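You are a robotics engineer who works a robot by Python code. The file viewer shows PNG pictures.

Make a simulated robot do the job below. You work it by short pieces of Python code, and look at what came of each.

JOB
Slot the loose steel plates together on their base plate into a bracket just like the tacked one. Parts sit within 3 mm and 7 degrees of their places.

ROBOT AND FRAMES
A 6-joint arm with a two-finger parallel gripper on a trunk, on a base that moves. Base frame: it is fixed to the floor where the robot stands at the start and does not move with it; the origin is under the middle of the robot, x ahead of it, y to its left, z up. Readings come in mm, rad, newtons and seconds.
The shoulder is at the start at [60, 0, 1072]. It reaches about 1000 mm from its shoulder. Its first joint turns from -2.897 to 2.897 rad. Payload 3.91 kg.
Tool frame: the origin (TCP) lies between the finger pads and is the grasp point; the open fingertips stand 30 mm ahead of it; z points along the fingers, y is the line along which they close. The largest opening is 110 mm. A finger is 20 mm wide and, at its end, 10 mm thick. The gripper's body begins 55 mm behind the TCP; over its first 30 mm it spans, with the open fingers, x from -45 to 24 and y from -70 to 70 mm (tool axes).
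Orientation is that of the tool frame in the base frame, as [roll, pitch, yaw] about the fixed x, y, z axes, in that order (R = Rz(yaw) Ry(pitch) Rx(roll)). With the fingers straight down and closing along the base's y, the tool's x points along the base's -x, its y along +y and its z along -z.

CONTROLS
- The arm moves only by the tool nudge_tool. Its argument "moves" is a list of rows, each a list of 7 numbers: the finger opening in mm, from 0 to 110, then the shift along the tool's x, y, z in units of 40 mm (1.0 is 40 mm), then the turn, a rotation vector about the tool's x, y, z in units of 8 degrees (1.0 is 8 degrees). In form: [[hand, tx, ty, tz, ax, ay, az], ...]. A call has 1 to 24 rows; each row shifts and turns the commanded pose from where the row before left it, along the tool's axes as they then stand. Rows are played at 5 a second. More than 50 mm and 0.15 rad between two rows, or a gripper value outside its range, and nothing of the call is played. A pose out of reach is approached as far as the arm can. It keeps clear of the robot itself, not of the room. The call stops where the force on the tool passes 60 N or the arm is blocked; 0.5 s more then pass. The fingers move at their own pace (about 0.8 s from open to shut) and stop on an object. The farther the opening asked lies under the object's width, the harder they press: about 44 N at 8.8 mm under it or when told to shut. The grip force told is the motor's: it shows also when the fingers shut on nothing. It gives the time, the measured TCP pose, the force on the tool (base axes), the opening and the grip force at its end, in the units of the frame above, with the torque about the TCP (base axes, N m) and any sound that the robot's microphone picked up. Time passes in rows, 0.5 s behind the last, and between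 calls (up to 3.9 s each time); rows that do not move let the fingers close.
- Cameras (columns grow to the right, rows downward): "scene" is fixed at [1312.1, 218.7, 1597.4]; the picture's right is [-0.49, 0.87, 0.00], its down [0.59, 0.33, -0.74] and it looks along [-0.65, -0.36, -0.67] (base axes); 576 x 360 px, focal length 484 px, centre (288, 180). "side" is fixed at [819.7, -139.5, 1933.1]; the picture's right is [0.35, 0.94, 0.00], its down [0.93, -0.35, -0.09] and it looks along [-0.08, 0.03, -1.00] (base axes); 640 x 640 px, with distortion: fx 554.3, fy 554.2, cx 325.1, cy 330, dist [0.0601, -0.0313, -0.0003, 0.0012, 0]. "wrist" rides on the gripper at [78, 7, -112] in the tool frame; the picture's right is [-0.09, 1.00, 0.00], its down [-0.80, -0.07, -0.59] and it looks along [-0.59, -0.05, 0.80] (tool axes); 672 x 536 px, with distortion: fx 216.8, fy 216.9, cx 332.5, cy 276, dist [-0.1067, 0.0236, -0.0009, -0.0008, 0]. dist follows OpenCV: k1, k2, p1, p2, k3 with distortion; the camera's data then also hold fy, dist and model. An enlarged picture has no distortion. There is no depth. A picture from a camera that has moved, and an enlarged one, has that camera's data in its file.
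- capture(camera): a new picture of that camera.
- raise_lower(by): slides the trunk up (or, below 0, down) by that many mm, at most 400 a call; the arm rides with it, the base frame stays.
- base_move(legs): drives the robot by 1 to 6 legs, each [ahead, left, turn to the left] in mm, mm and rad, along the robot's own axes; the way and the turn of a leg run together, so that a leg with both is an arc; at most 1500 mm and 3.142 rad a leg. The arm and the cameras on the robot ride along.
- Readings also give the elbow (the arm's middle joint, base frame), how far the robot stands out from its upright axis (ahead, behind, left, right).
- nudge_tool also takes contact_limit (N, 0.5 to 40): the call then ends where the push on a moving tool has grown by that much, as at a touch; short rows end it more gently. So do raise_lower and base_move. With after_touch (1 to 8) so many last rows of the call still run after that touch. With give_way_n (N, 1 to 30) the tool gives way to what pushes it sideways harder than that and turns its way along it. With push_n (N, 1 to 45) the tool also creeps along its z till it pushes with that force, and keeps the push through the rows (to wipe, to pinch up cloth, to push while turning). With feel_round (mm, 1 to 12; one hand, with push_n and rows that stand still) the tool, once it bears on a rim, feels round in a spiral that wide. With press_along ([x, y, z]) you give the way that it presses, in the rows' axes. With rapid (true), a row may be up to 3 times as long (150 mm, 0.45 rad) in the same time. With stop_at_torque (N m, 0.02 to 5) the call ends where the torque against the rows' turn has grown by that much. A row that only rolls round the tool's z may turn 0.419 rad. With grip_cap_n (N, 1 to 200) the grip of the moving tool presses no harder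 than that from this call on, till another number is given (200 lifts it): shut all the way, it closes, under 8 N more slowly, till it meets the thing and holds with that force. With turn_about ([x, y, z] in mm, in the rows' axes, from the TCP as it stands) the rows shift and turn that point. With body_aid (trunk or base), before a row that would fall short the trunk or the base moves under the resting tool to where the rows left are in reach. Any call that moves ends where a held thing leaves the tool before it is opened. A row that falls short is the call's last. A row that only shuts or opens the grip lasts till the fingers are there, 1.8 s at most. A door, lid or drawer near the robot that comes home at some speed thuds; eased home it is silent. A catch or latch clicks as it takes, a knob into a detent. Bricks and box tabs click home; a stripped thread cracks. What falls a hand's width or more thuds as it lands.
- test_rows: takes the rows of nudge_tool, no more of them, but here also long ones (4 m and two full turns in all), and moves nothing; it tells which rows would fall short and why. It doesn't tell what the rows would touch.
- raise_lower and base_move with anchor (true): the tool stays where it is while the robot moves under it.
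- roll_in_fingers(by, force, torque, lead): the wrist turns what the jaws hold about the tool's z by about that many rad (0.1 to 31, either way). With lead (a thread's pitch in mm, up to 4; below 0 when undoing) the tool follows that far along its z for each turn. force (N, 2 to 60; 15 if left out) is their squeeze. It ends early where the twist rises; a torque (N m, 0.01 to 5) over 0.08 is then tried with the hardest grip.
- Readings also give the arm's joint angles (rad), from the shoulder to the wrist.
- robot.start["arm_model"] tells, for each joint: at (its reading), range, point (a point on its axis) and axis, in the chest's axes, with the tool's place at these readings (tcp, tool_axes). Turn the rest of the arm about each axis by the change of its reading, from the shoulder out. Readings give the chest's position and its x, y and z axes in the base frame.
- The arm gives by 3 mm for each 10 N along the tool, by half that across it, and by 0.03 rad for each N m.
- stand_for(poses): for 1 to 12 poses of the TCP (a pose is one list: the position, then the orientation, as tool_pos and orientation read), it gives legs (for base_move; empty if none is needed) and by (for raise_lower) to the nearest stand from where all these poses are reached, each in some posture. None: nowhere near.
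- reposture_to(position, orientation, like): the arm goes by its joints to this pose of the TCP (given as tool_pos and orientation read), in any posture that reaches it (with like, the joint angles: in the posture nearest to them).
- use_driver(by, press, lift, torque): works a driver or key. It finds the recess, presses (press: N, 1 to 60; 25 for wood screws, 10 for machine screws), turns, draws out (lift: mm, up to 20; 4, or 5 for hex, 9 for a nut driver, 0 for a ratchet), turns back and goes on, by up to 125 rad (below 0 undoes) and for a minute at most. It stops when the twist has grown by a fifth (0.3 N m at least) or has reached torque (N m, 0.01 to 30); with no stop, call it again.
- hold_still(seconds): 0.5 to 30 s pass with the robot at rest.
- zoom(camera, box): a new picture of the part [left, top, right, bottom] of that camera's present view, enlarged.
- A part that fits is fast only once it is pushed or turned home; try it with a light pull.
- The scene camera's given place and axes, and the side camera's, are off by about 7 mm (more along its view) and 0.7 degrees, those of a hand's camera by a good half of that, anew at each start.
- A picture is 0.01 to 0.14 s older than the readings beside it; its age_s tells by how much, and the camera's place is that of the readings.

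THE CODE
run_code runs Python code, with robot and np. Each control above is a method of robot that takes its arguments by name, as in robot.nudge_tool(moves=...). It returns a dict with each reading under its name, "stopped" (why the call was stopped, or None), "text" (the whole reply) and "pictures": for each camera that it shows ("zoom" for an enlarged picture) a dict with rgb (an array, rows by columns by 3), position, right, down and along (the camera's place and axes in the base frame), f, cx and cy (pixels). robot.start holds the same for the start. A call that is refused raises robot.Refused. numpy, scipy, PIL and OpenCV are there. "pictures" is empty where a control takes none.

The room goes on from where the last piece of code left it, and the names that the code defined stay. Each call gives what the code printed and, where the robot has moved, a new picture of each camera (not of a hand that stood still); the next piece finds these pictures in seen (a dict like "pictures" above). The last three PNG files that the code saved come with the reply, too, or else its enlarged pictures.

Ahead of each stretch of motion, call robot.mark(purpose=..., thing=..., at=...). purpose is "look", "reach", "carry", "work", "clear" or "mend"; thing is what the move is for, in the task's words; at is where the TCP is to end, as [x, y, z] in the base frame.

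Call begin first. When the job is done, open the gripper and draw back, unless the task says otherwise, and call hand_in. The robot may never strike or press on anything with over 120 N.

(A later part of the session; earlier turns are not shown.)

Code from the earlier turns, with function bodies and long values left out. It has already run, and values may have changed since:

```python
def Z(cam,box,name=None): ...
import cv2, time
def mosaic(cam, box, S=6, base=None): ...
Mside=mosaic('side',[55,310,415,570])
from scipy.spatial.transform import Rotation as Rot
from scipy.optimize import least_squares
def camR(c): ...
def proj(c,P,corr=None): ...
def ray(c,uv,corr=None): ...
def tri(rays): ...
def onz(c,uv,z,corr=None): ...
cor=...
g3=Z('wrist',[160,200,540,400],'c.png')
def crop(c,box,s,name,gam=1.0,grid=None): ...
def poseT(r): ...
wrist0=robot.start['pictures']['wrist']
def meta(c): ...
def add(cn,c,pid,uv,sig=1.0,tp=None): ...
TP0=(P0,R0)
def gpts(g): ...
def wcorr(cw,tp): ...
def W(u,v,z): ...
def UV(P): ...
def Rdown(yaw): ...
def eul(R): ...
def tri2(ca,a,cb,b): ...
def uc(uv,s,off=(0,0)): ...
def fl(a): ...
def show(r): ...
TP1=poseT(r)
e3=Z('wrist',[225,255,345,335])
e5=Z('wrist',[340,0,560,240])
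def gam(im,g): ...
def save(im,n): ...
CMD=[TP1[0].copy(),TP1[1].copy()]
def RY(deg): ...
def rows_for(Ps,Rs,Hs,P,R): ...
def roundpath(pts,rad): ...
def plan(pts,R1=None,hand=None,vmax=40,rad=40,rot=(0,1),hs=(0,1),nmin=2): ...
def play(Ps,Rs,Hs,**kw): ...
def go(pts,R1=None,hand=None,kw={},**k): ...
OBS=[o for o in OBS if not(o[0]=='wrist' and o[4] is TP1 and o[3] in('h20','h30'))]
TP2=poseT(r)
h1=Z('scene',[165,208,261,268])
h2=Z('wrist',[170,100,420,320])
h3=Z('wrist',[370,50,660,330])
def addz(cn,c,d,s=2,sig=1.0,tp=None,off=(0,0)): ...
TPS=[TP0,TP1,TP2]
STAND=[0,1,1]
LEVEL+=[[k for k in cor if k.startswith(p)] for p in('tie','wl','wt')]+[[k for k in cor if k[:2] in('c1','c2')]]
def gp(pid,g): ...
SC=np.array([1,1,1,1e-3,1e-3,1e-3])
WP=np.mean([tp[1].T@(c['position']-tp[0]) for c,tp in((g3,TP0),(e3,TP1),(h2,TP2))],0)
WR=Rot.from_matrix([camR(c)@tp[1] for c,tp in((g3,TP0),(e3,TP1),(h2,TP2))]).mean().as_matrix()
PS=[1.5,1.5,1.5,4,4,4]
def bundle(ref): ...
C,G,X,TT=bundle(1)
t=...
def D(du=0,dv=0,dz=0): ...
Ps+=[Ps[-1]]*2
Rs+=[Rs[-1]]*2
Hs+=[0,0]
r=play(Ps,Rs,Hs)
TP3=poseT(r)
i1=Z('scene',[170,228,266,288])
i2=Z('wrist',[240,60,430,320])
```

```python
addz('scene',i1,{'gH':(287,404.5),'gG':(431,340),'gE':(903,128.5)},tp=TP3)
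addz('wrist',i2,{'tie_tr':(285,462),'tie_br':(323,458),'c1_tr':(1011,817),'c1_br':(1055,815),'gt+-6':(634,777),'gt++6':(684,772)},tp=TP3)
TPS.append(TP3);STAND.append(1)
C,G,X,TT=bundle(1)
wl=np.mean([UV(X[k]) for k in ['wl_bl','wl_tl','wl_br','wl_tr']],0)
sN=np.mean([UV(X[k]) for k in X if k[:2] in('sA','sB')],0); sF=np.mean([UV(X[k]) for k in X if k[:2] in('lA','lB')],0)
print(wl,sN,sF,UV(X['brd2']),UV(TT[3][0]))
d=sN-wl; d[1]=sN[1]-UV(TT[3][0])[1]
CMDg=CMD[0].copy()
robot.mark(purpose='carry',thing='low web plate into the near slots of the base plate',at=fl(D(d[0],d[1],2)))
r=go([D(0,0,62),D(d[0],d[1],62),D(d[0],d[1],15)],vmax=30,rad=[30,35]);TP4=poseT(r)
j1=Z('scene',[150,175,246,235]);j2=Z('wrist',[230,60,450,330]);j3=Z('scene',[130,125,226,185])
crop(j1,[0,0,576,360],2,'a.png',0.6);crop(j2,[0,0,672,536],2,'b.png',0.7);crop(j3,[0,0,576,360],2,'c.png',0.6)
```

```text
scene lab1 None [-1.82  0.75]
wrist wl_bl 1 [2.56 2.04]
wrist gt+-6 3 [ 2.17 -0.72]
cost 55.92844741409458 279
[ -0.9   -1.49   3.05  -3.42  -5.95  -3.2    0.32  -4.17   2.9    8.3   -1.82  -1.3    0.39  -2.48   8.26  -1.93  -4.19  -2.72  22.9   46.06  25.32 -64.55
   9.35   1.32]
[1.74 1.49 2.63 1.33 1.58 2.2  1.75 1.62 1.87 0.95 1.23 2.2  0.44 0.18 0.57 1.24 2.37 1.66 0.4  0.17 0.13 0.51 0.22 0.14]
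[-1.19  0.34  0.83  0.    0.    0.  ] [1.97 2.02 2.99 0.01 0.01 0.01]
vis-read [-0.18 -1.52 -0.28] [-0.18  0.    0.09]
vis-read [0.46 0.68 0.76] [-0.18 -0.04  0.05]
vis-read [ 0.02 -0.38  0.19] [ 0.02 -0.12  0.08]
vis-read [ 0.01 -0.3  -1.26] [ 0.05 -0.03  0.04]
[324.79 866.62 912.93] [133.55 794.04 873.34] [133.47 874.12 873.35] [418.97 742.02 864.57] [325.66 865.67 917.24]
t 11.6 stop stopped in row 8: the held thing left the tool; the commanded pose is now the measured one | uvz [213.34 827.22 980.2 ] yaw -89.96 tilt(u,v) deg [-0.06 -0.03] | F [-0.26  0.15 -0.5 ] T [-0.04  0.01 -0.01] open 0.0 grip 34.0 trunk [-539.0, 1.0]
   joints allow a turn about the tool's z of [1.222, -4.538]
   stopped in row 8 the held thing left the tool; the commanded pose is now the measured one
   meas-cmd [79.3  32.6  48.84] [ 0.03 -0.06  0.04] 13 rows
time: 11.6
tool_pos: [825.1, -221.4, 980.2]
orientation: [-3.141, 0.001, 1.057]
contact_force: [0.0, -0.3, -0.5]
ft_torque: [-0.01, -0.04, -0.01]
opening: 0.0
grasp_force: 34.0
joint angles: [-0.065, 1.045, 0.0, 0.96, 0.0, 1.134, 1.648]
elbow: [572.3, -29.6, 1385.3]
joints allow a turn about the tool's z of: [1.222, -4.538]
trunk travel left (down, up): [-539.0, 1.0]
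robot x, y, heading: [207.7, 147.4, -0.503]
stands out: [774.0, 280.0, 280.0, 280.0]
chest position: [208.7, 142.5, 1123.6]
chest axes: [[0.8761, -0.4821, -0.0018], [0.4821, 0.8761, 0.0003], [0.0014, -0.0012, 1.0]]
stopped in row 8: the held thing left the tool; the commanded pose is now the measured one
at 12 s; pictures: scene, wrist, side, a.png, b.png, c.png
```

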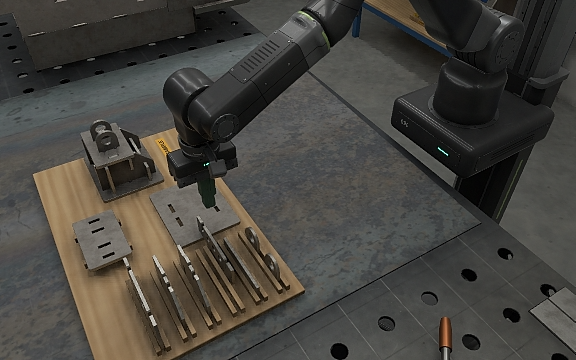

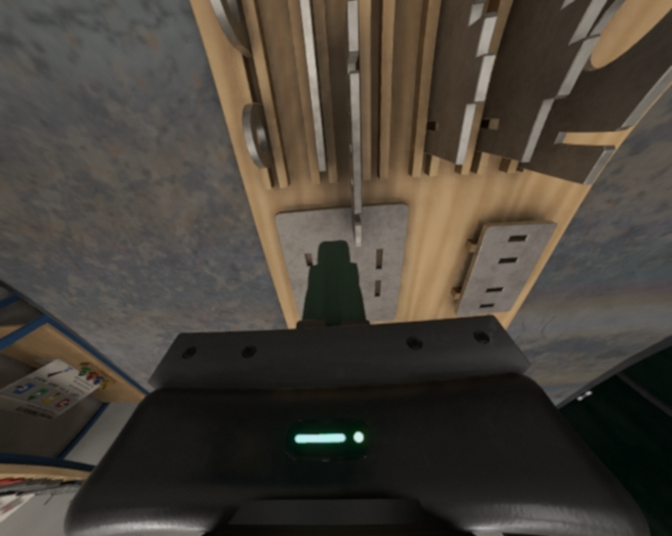

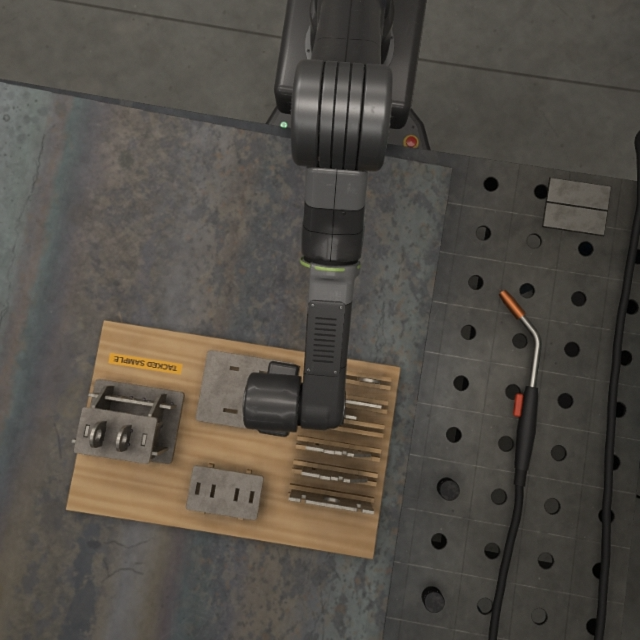

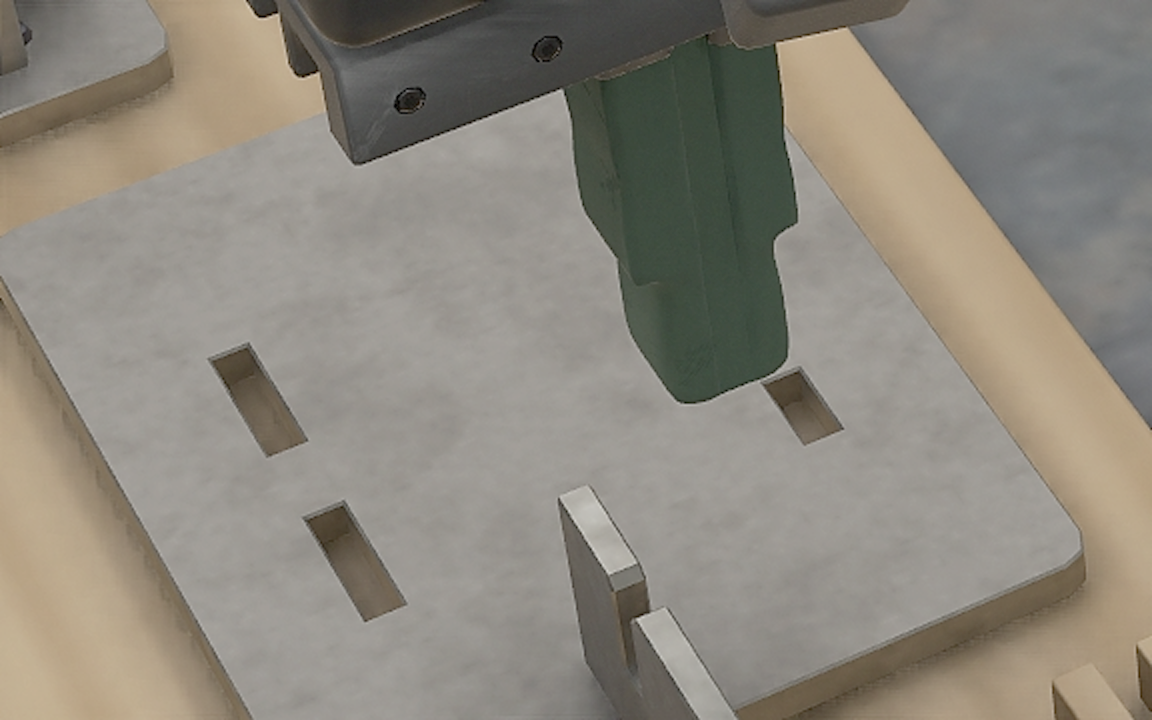

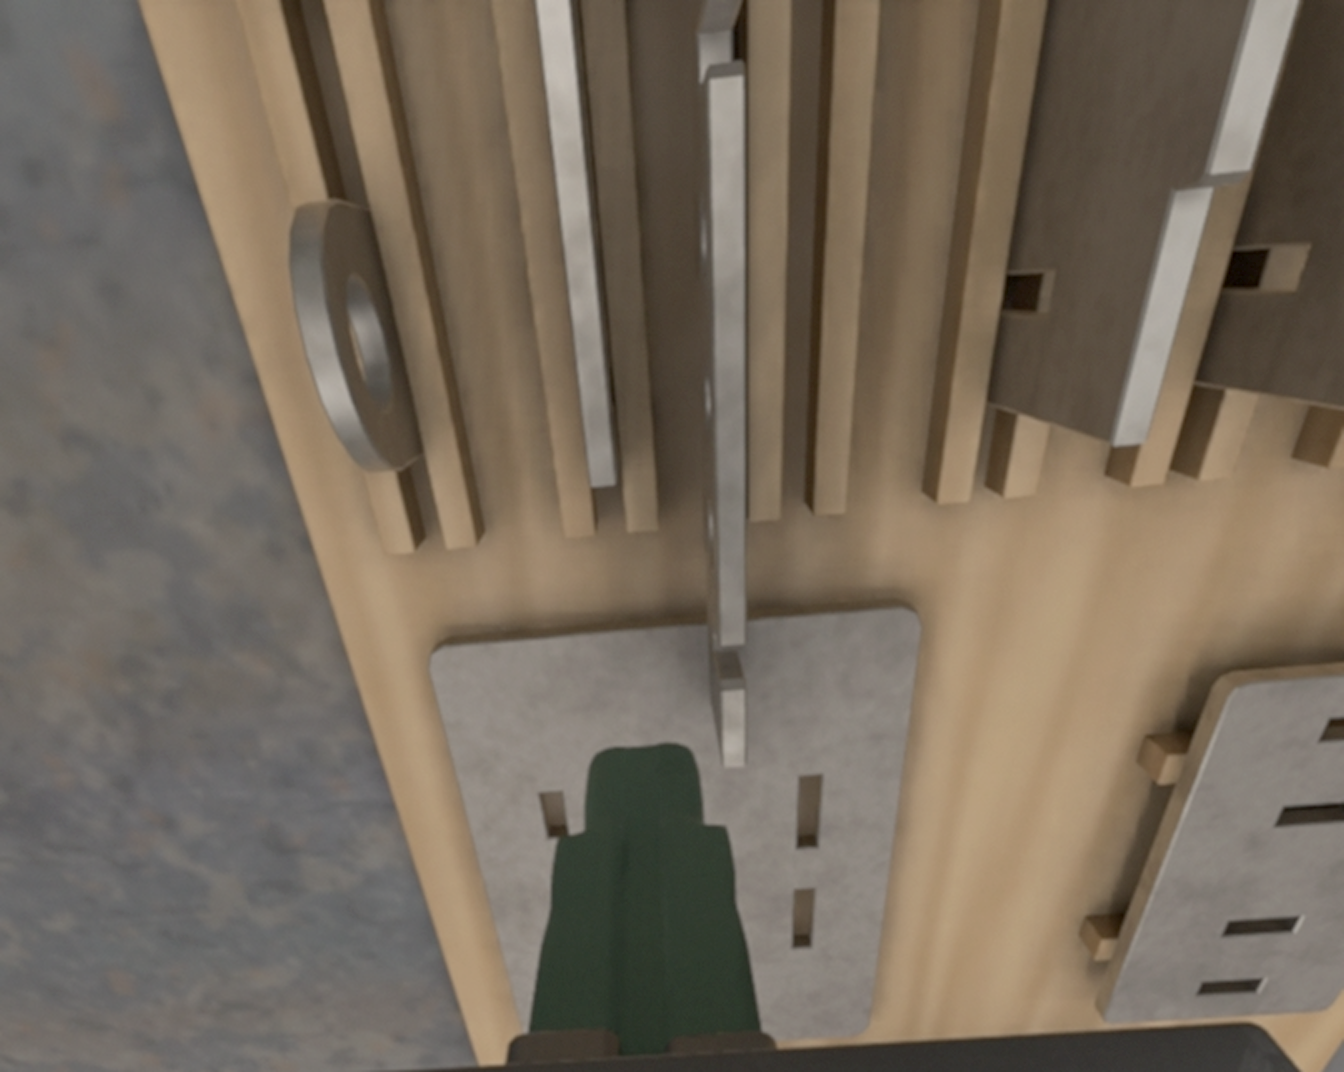

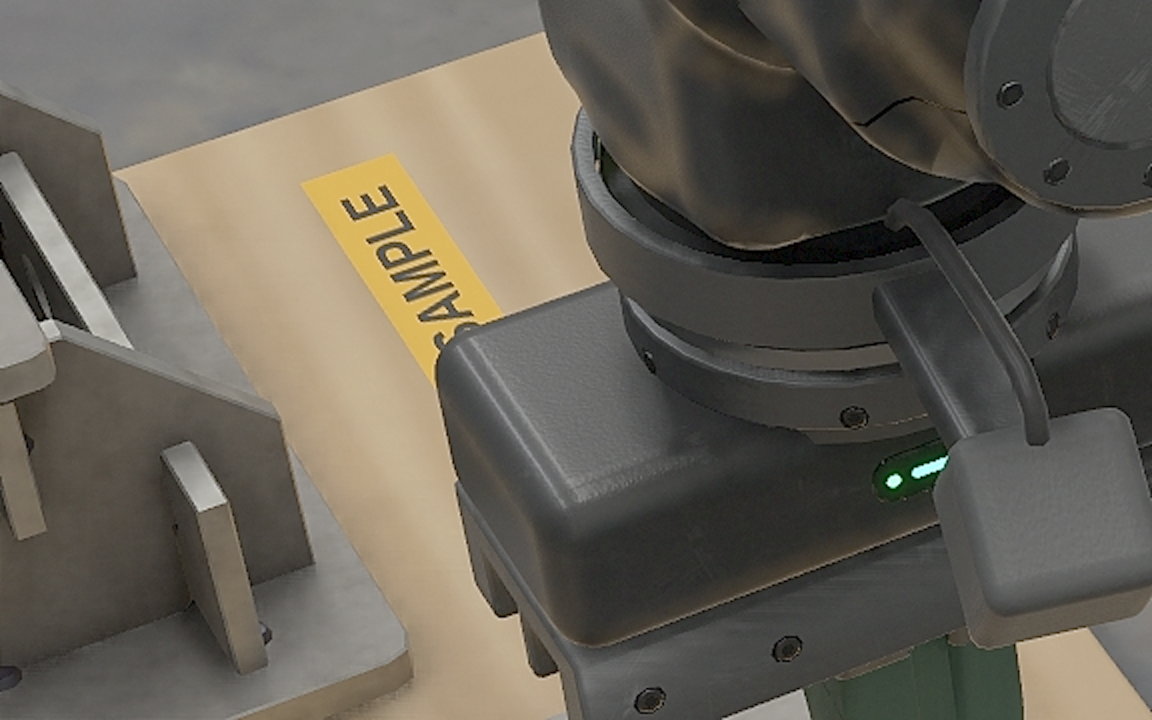

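```python
CMD[0]=TP4[0].copy();CMD[1]=TP4[1].copy()
M4=mosaic('scene',[170,200,290,320])
crop(M4,[0,0,720,720],2,'a.png',0.6)
j4=Z('wrist',[290,0,420,130]);j5=Z('wrist',[290,130,420,260])
save(gam(np.vstack([j4['rgb'],j5['rgb']]),0.7),'b.png')
j6=Z('side',[285,360,391,466]);crop(j6,[0,0,640,640],1.5,'c.png',0.7)
```

```text
at 12 s; pictures: a.png, b.png, c.png
```

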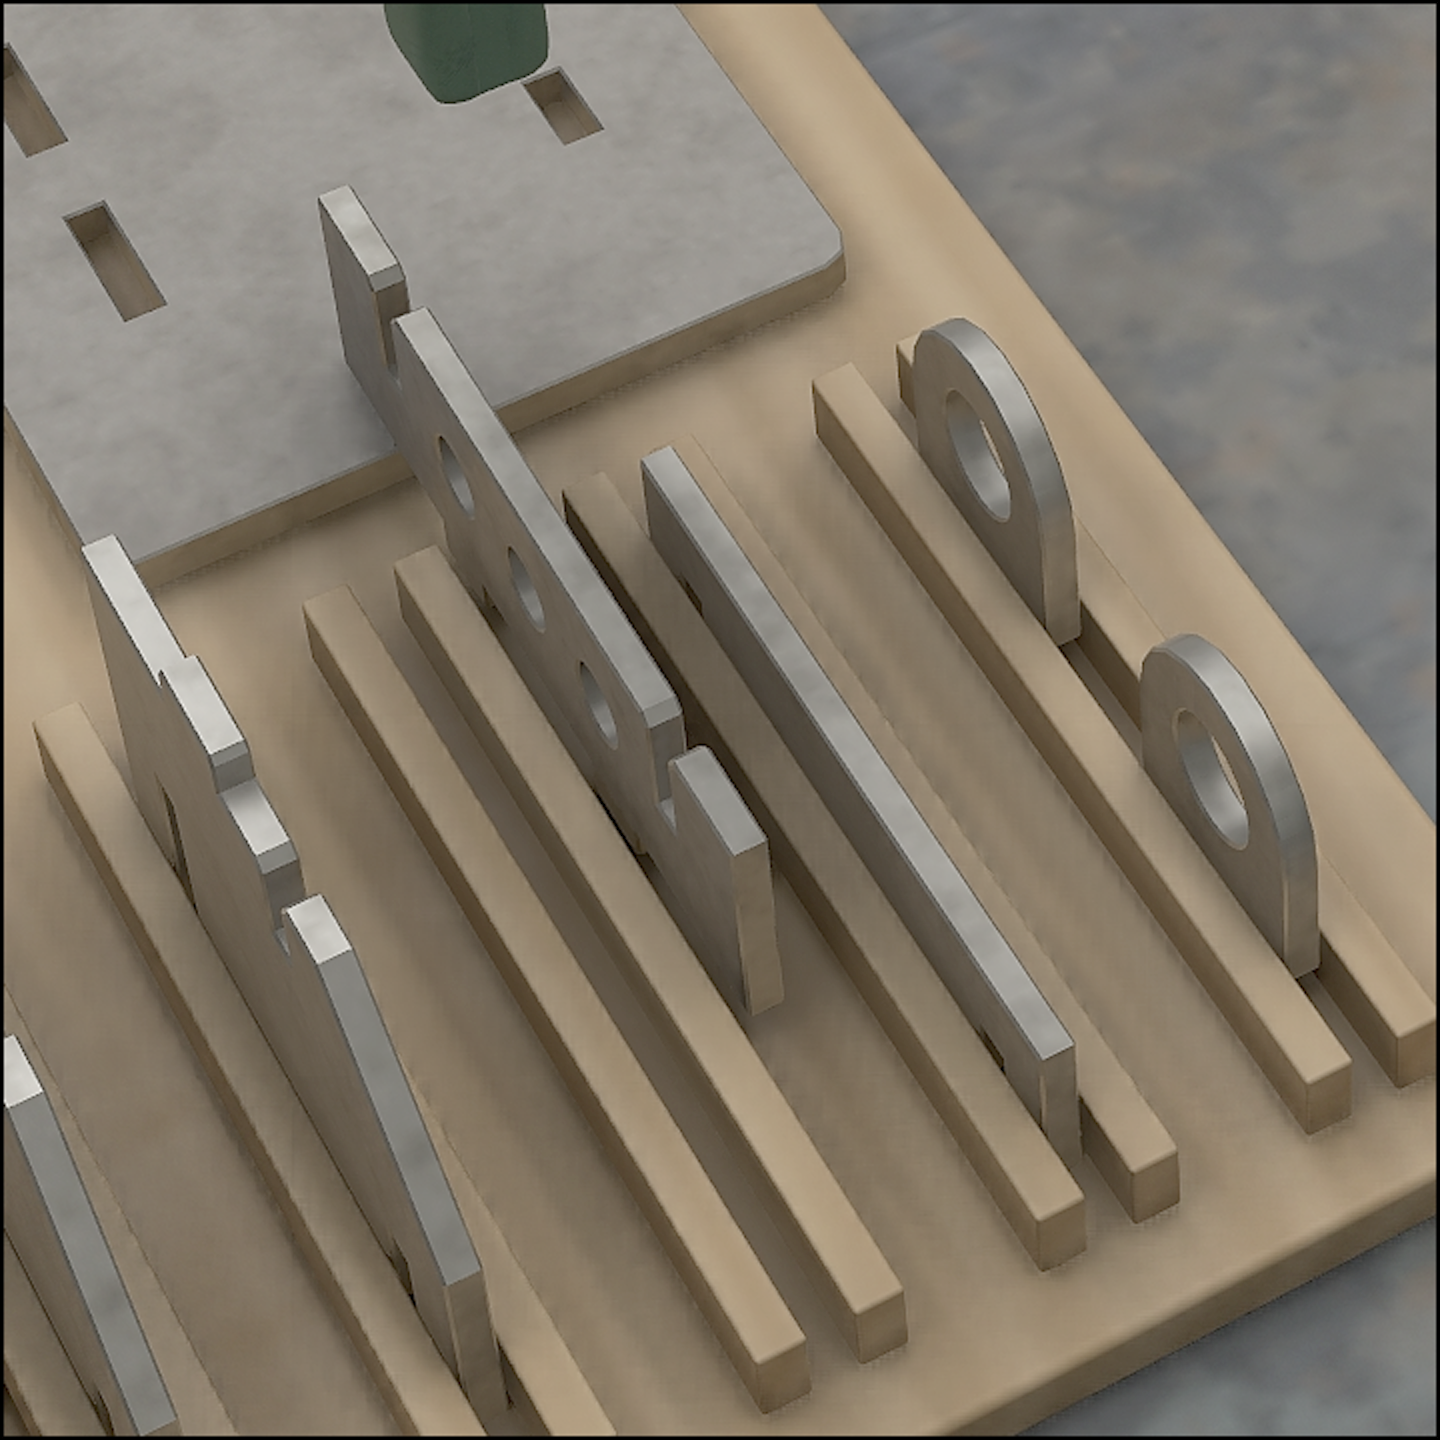

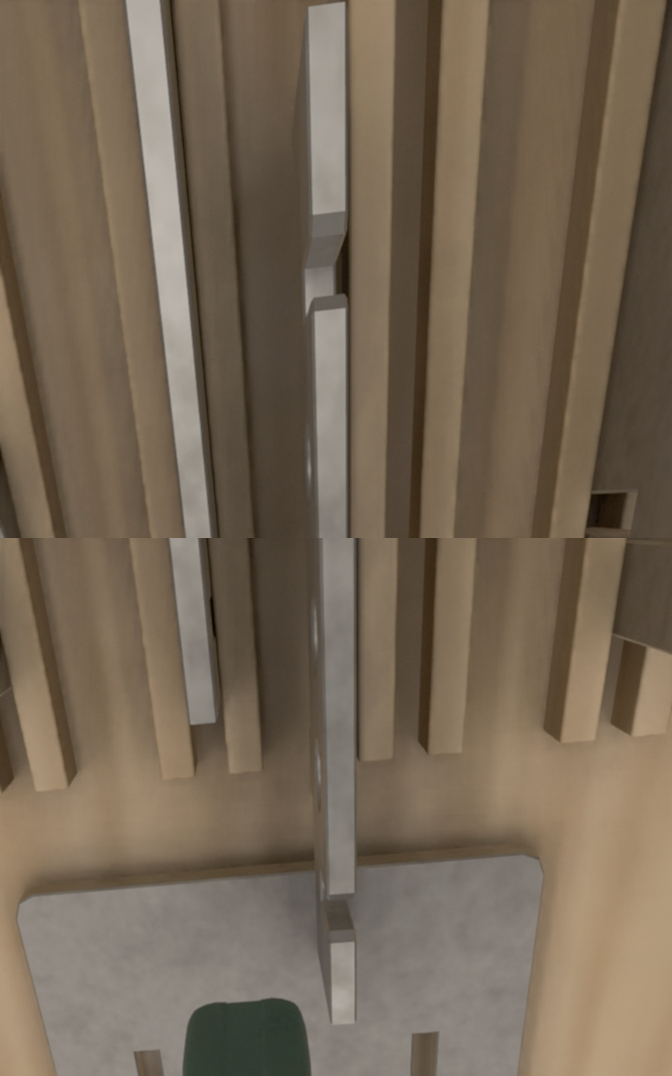

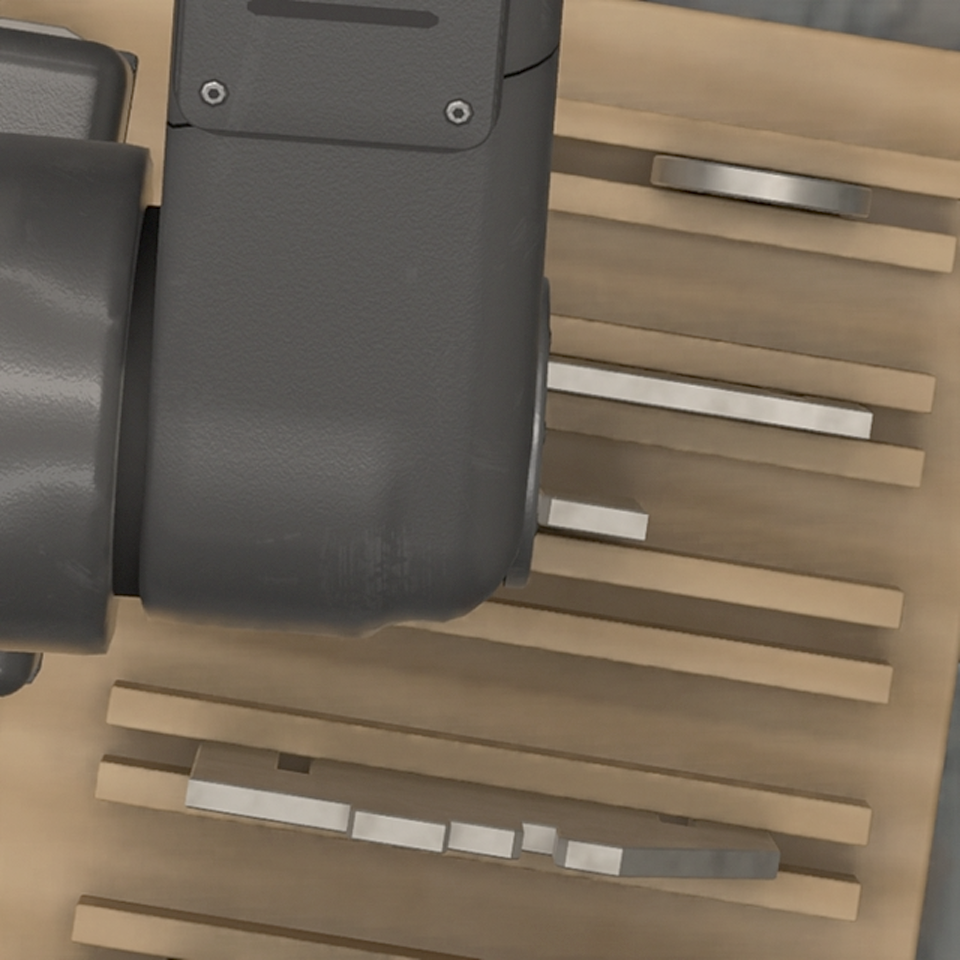

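```python
print(j4['rgb'].shape)
addz('scene',M4,{'w2_tl':(348,185),'w2_bl':(319,197),'w2_tr':(767,840),'w2_br':(736,855)})
addz('wrist',j4,{'w2_tr':(309,6),'w2_br':(346,2)},s=1,tp=TP4,sig=1.5)
addz('wrist',j5,{'w2_tl':(333,1024-538),'w2_bl':(356,1023-538),'tie_tl':(191,725-538),'tie_bl':(215,723-538)},s=1,tp=TP4,sig=1.5)
addz('side',j6,{'w2_tr':(648,514),'w2_br':(646,541)},s=1.5)
addz('wrist',j2,{'sB_tr':(540,793),'sB_br':(562,792),'lB_tr':(799,776),'lB_br':(823,775),'lB_tl':(796,848),'lB_bl':(818,847),'lA_tr':(794,890),'lA_br':(815,889),'lA_tl':(792,948),'lA_bl':(811,947),'c1_tl':(1117,447),'c1_bl':(1144,445),'d1_tl':(1196,995),'d1_bl':(1259,992)},tp=TP4)
addz('scene',j1,{'gH':(410,101),'gG':(547,49)},tp=TP4)
for k,uv in {'sB_tl':(802,367),'sB_tr':(844,429),'sB_br':(804,445),'lA_tl':(249,343),'lA_bl':(207,359),'lA_tr':(308,441),'lA_br':(266,457),'lB_tl':(345,500),'lB_bl':(302,517),'lB_tr':(407,604),'lB_br':(364,621)}.items():
    print(k,proj(j1,X[k],C['scene'])[0]-uc(uv,2),end=' ');add('scene',j1,k,uc(uv,2),0.7)
TPS.append(TP4);STAND.append(1)
C,G,X,TT=bundle(1)
for k in ['w2_bl','w2_tl','w2_br','w2_tr']: print(k,UV(X[k]),TT[4][1].T@(X[k]-TT[4][0]))
print(UV(TT[4][0]),UV(X['tie_bl']))
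# rail 5 top corner
print(UV(tri([ray(M4,uc((905,1293),2),C['scene']),ray(j6,uc((903,595),1.5),C['side'])])[0]),UV(tri([ray(M4,uc((858,1316),2),C['scene']),ray(j6,uc((899,628),1.5),C['side'])])[0]))
```

```text
(538, 672, 3)
sB_tl [ 0.05 -0.09] sB_tr [-0.17  0.05] sB_br [-0.35  0.29] lA_tl [0.5  0.17] lA_bl [1.15 0.23] lA_tr [ 0.39 -0.4 ] lA_br [0.42 0.2 ] lB_tl [0.43 0.69] lB_bl [0.87 0.89] lB_tr [ 0.14 -0.08] lB_br [0.44 0.29] scene lab1 None [-1.96  0.74]
wrist wl_bl 1 [2.57 2.06]
wrist gt+-6 3 [ 2.17 -0.7 ]
cost 65.61055060476721 345
[ -0.65  -1.79   3.3   -3.3   -5.81  -3.03   0.44  -4.37   3.06   8.37  -1.77  -1.27   0.49  -2.51   8.27  -1.98  -4.69  -3.03  22.94  46.07  25.33 -64.56
   9.36   1.32]
[1.65 1.42 2.55 1.3  1.52 2.05 1.67 1.56 1.82 0.92 1.16 2.05 0.41 0.18 0.56 1.2  2.11 1.62 0.38 0.16 0.13 0.51 0.22 0.14]
[-1.24  0.2   0.77  0.    0.    0.  ] [1.93 1.98 2.96 0.01 0.01 0.01]
vis-read [-0.36 -1.48 -0.13] [-0.17 -0.01  0.08]
vis-read [0.34 0.78 0.92] [-0.15 -0.04  0.04]
vis-read [-0.08 -0.21  0.35] [ 0.02 -0.11  0.06]
vis-read [-0.1  -0.12 -1.09] [ 0.04 -0.03  0.03]
vis-read [ 0.38 -0.51 -0.63] [-0.01 -0.05  0.04]
w2_bl [197.31 850.21 914.4 ] [-16.32  23.5   65.19]
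w2_tl [197.34 845.07 914.34] [-16.28  18.36  65.26]
w2_br [347.4  850.69 912.75] [133.77  24.2   66.55]
w2_tr [347.39 845.5  912.93] [133.77  19.02  66.38]
[213.72 826.72 979.57] [258.53 824.13 895.28]
[404.35 855.36 878.69] [404.39 862.52 878.74]
at 12 s; pictures: none, as the robot has not moved
```

```python
w2=np.mean([X[k] for k in ['w2_bl','w2_tl','w2_br','w2_tr']],0)
d=UV(w2-TT[4][0]);d[2]-=1.3;print(d)
def Rw(au=0,av=0,az=0): return Rot.from_rotvec(np.radians(W(au,av,az))).as_matrix()
ax=(X['w2_br']+X['w2_tr']-X['w2_bl']-X['w2_tl']);ax/=np.linalg.norm(ax)
def Rfromx(ax):
    y=np.cross([0,0,-1.],ax);y/=np.linalg.norm(y);return np.stack([ax,y,np.cross(ax,y)],1)
R1=Rfromx(ax);print(UV(R1.T))
robot.mark(purpose='mend',thing='low web plate that slipped out',at=fl(D(*d)))
Ps,Rs,Hs=plan([D(d[0],d[1],-12),D(*d)],R1,hand=17,vmax=16,rad=16,hs=(0,0.15),rot=(0,0.5))
Ps+=[Ps[-1]]*3;Rs+=[Rs[-1]]*3;Hs+=[17,0,0]
r=play(Ps,Rs,Hs);TP5=poseT(r)
k1=Z('wrist',[270,100,400,260]);k2=Z('scene',[165,210,261,270])
crop(k1,[0,0,672,536],1.5,'a.png',0.7);crop(k2,[0,0,576,360],2,'b.png',0.6)
```

```text
[ 58.64  21.15 -67.27]
[[ 1.    0.   -0.01]
 [-0.    1.    0.  ]
 [-0.01 -0.   -1.  ]]
t 15.1 stop None | uvz [273.51 848.11 911.7 ] yaw -90.07 tilt(u,v) deg [-0.4  -0.15] | F [-0.46 -0.2   0.1 ] T [0.01 0.   0.  ] open 5.5 grip 43.4 trunk [-539.0, 1.0]
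   mean force [-0.09, -0.1, -0.07]
   joints allow a turn about the tool's z of [1.222, -4.712]
   meas-cmd [ 1.54 -0.26 -1.23] [0.15 0.18 0.1 ] 13 rows
at 15 s; pictures: scene, wrist, side, a.png, b.png
```

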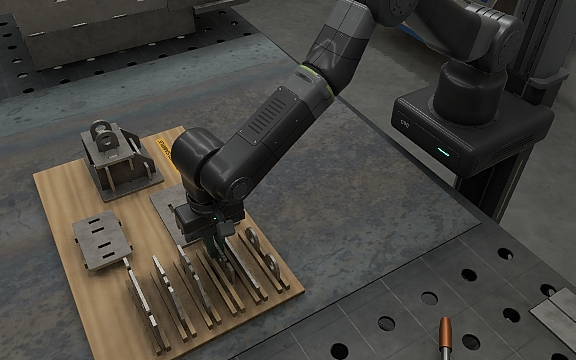

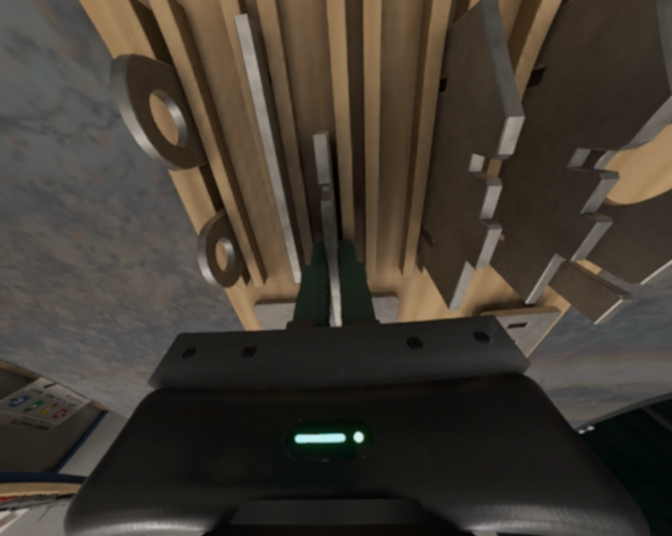

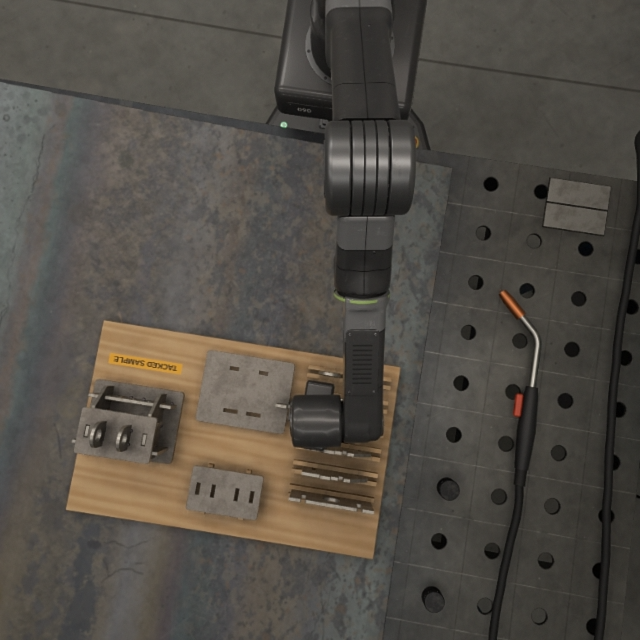

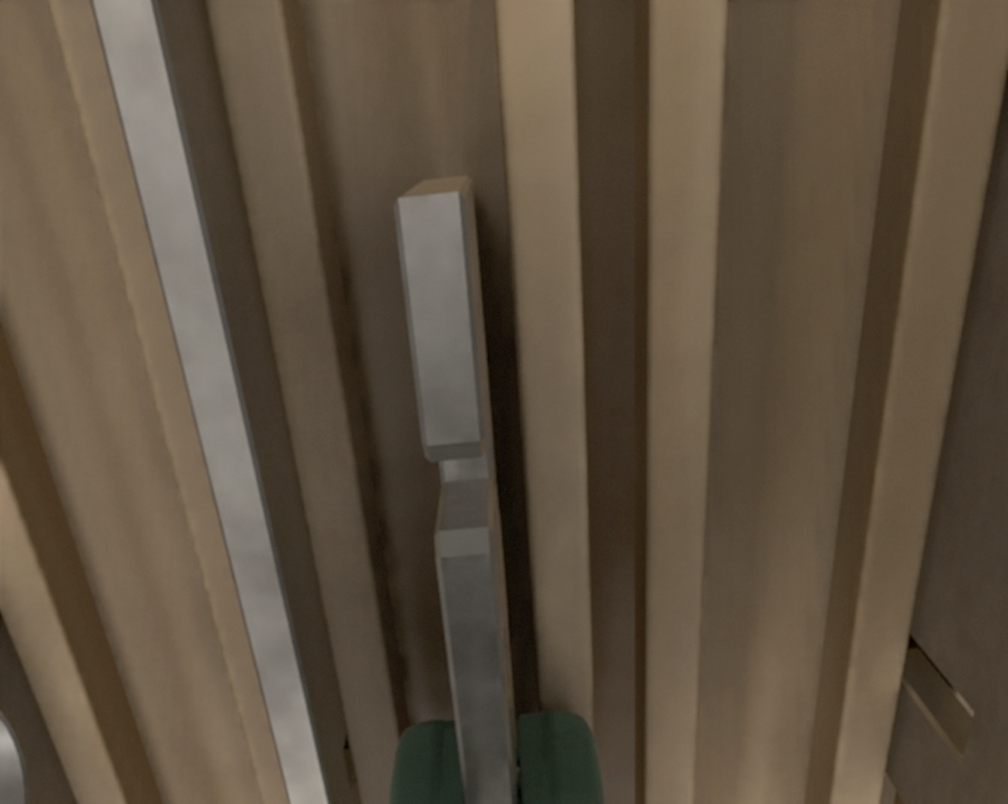

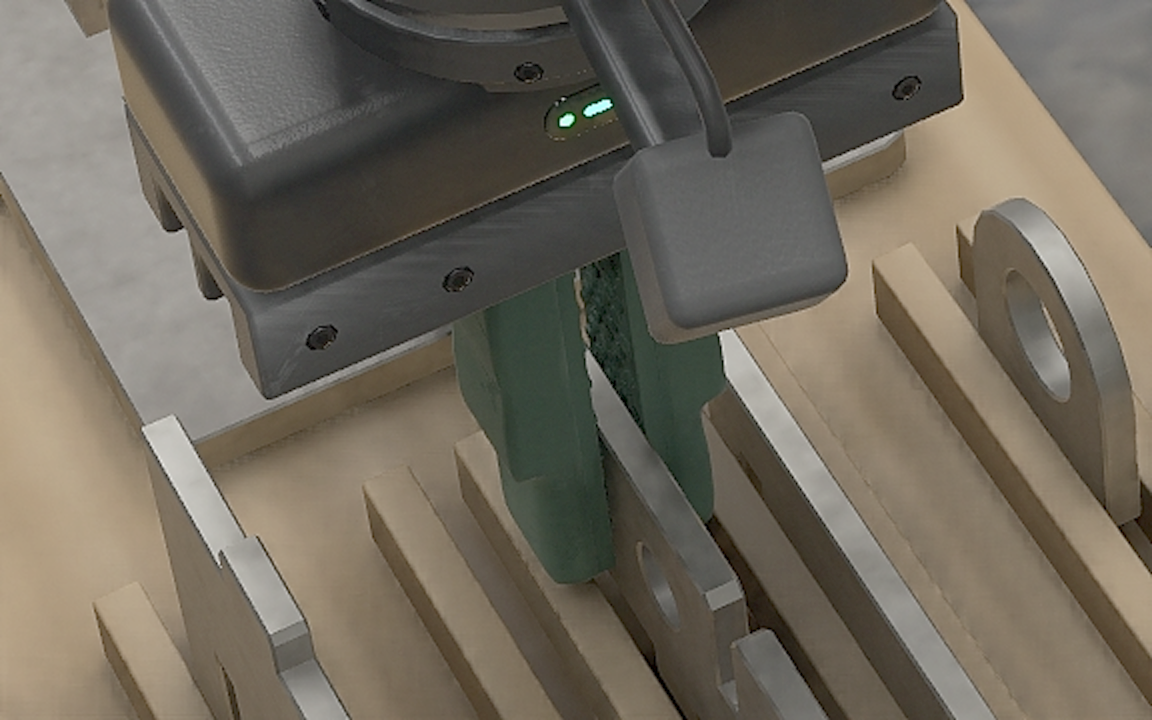

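```python
r=go([D(0,0,17)],vmax=8)
k3=Z('wrist',[270,100,400,260])
r=robot.hold_still(seconds=0.6);show(r)
k4=Z('wrist',[270,100,400,260])
save(gam(np.hstack([k['rgb'][:,200:440] for k in(k1,k3,k4)]),0.7),'a.png')
k5=Z('scene',[165,210,261,270]);crop(k5,[0,0,576,360],2,'b.png',0.6)
```

```text
t 16.2 stop None | uvz [272.74 847.97 928.8 ] yaw -90.07 tilt(u,v) deg [-0.4  -0.15] | F [ 0.21  0.57 -2.8 ] T [ 0.02  0.02 -0.01] open 5.5 grip 43.6 trunk [-539.0, 1.0]
   joints allow a turn about the tool's z of [1.222, -4.712]
   meas-cmd [ 0.77 -0.4  -1.13] [0.15 0.18 0.1 ] 3 rows
t 16.8 stop None | uvz [272.74 847.97 928.7 ] yaw -90.07 tilt(u,v) deg [-0.4  -0.15] | F [ 0.31 -0.06 -2.3 ] T [ 0.    0.   -0.04] open 5.5 grip 44.6 trunk [-539.0, 1.0]
   mean force [-0.05, -0.06, -2.64]
at 17 s; pictures: scene, wrist, side, a.png, b.png
```

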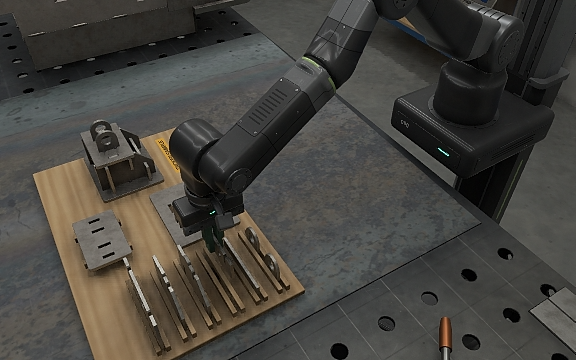

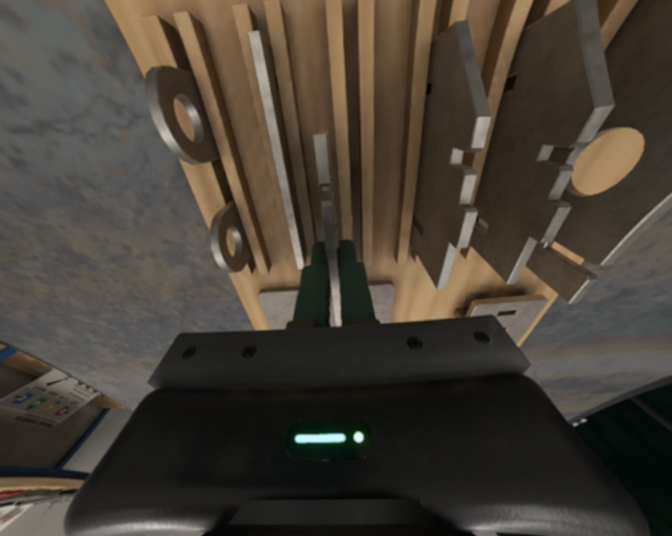

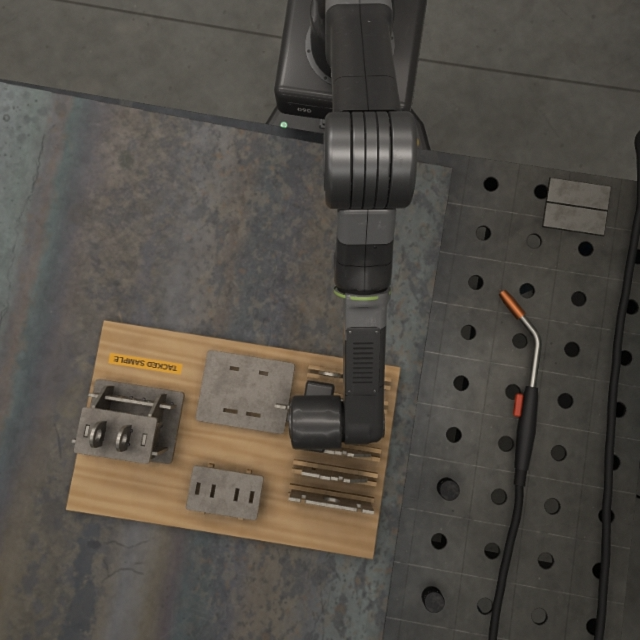

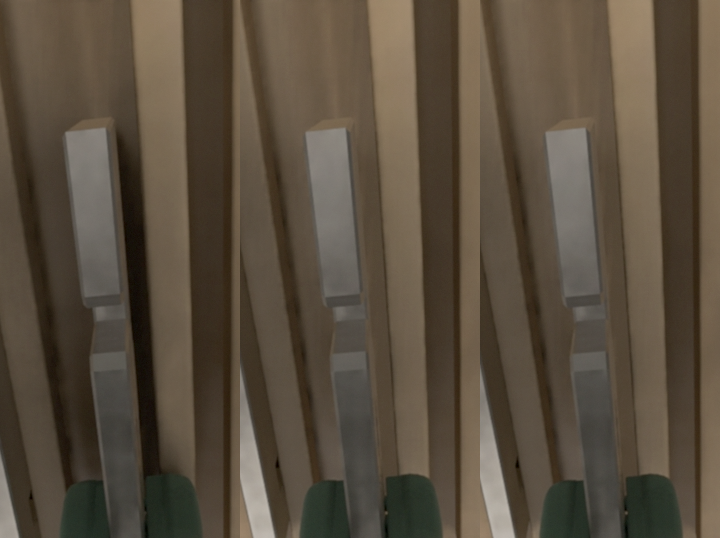

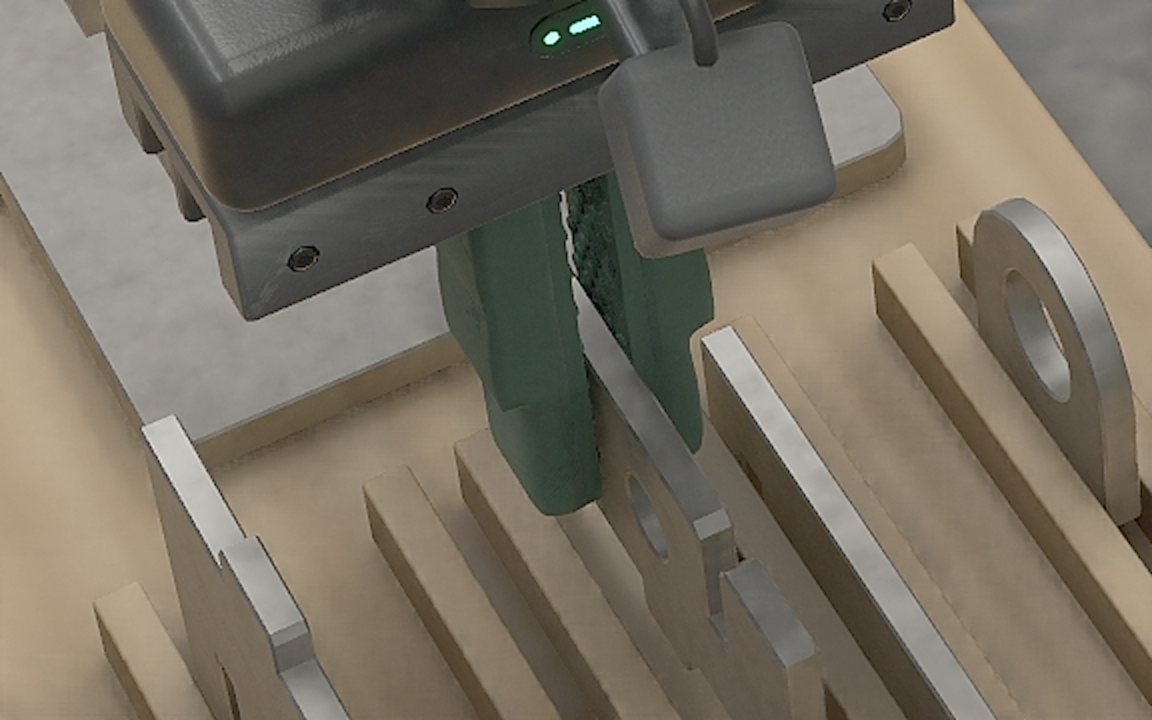

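```python
sN=np.mean([UV(X[k]) for k in X if k[:2] in('sA','sB')],0); sF=np.mean([UV(X[k]) for k in X if k[:2] in('lA','lB')],0)
d=sN-UV(w2);print(sN,sF,d)
robot.mark(purpose='carry',thing='low web plate into the near slots of the base plate',at=fl(D(d[0],d[1],-17)))
r=go([D(-112,0,2),D(d[0],d[1],2),D(d[0],d[1],-5)],RY(-90),vmax=22,rad=[18,15]);TP6=poseT(r)
def look3(sb,wb,s2=None,g=0.6):
    a=Z('scene',[sb[0],sb[1],sb[0]+96,sb[1]+60]);crop(a,[0,0,576,360],2,'a.png',g)
    b=Z('wrist',wb);crop(b,[0,0,672,538],2,'b.png',0.7)
    c=None
    if s2 is not None: c=Z('side',[s2[0],s2[1],s2[0]+106,s2[1]+106]);crop(c,[0,0,640,640],1.5,'c.png',0.7)
    return a,b,c
l1,l2,l3=look3((155,160),[260,100,480,300],(175,330))
```

```text
[133.47 794.21 873.55] [133.34 874.36 873.56] [-138.88  -53.65  -40.06]
t 19.8 stop None | uvz [134.59 794.2  924.7 ] yaw -90.07 tilt(u,v) deg [0.17 0.09] | F [-0.08 -0.76 -1.9 ] T [ 0.02 -0.05 -0.05] open 5.5 grip 44.3 trunk [-539.0, 1.0]
   joints allow a turn about the tool's z of [1.396, -4.538]
   meas-cmd [ 1.5  -0.52 -0.23] [-0.09  0.17 -0.07] 11 rows
at 20 s; pictures: scene, wrist, side, a.png, b.png, c.png
```

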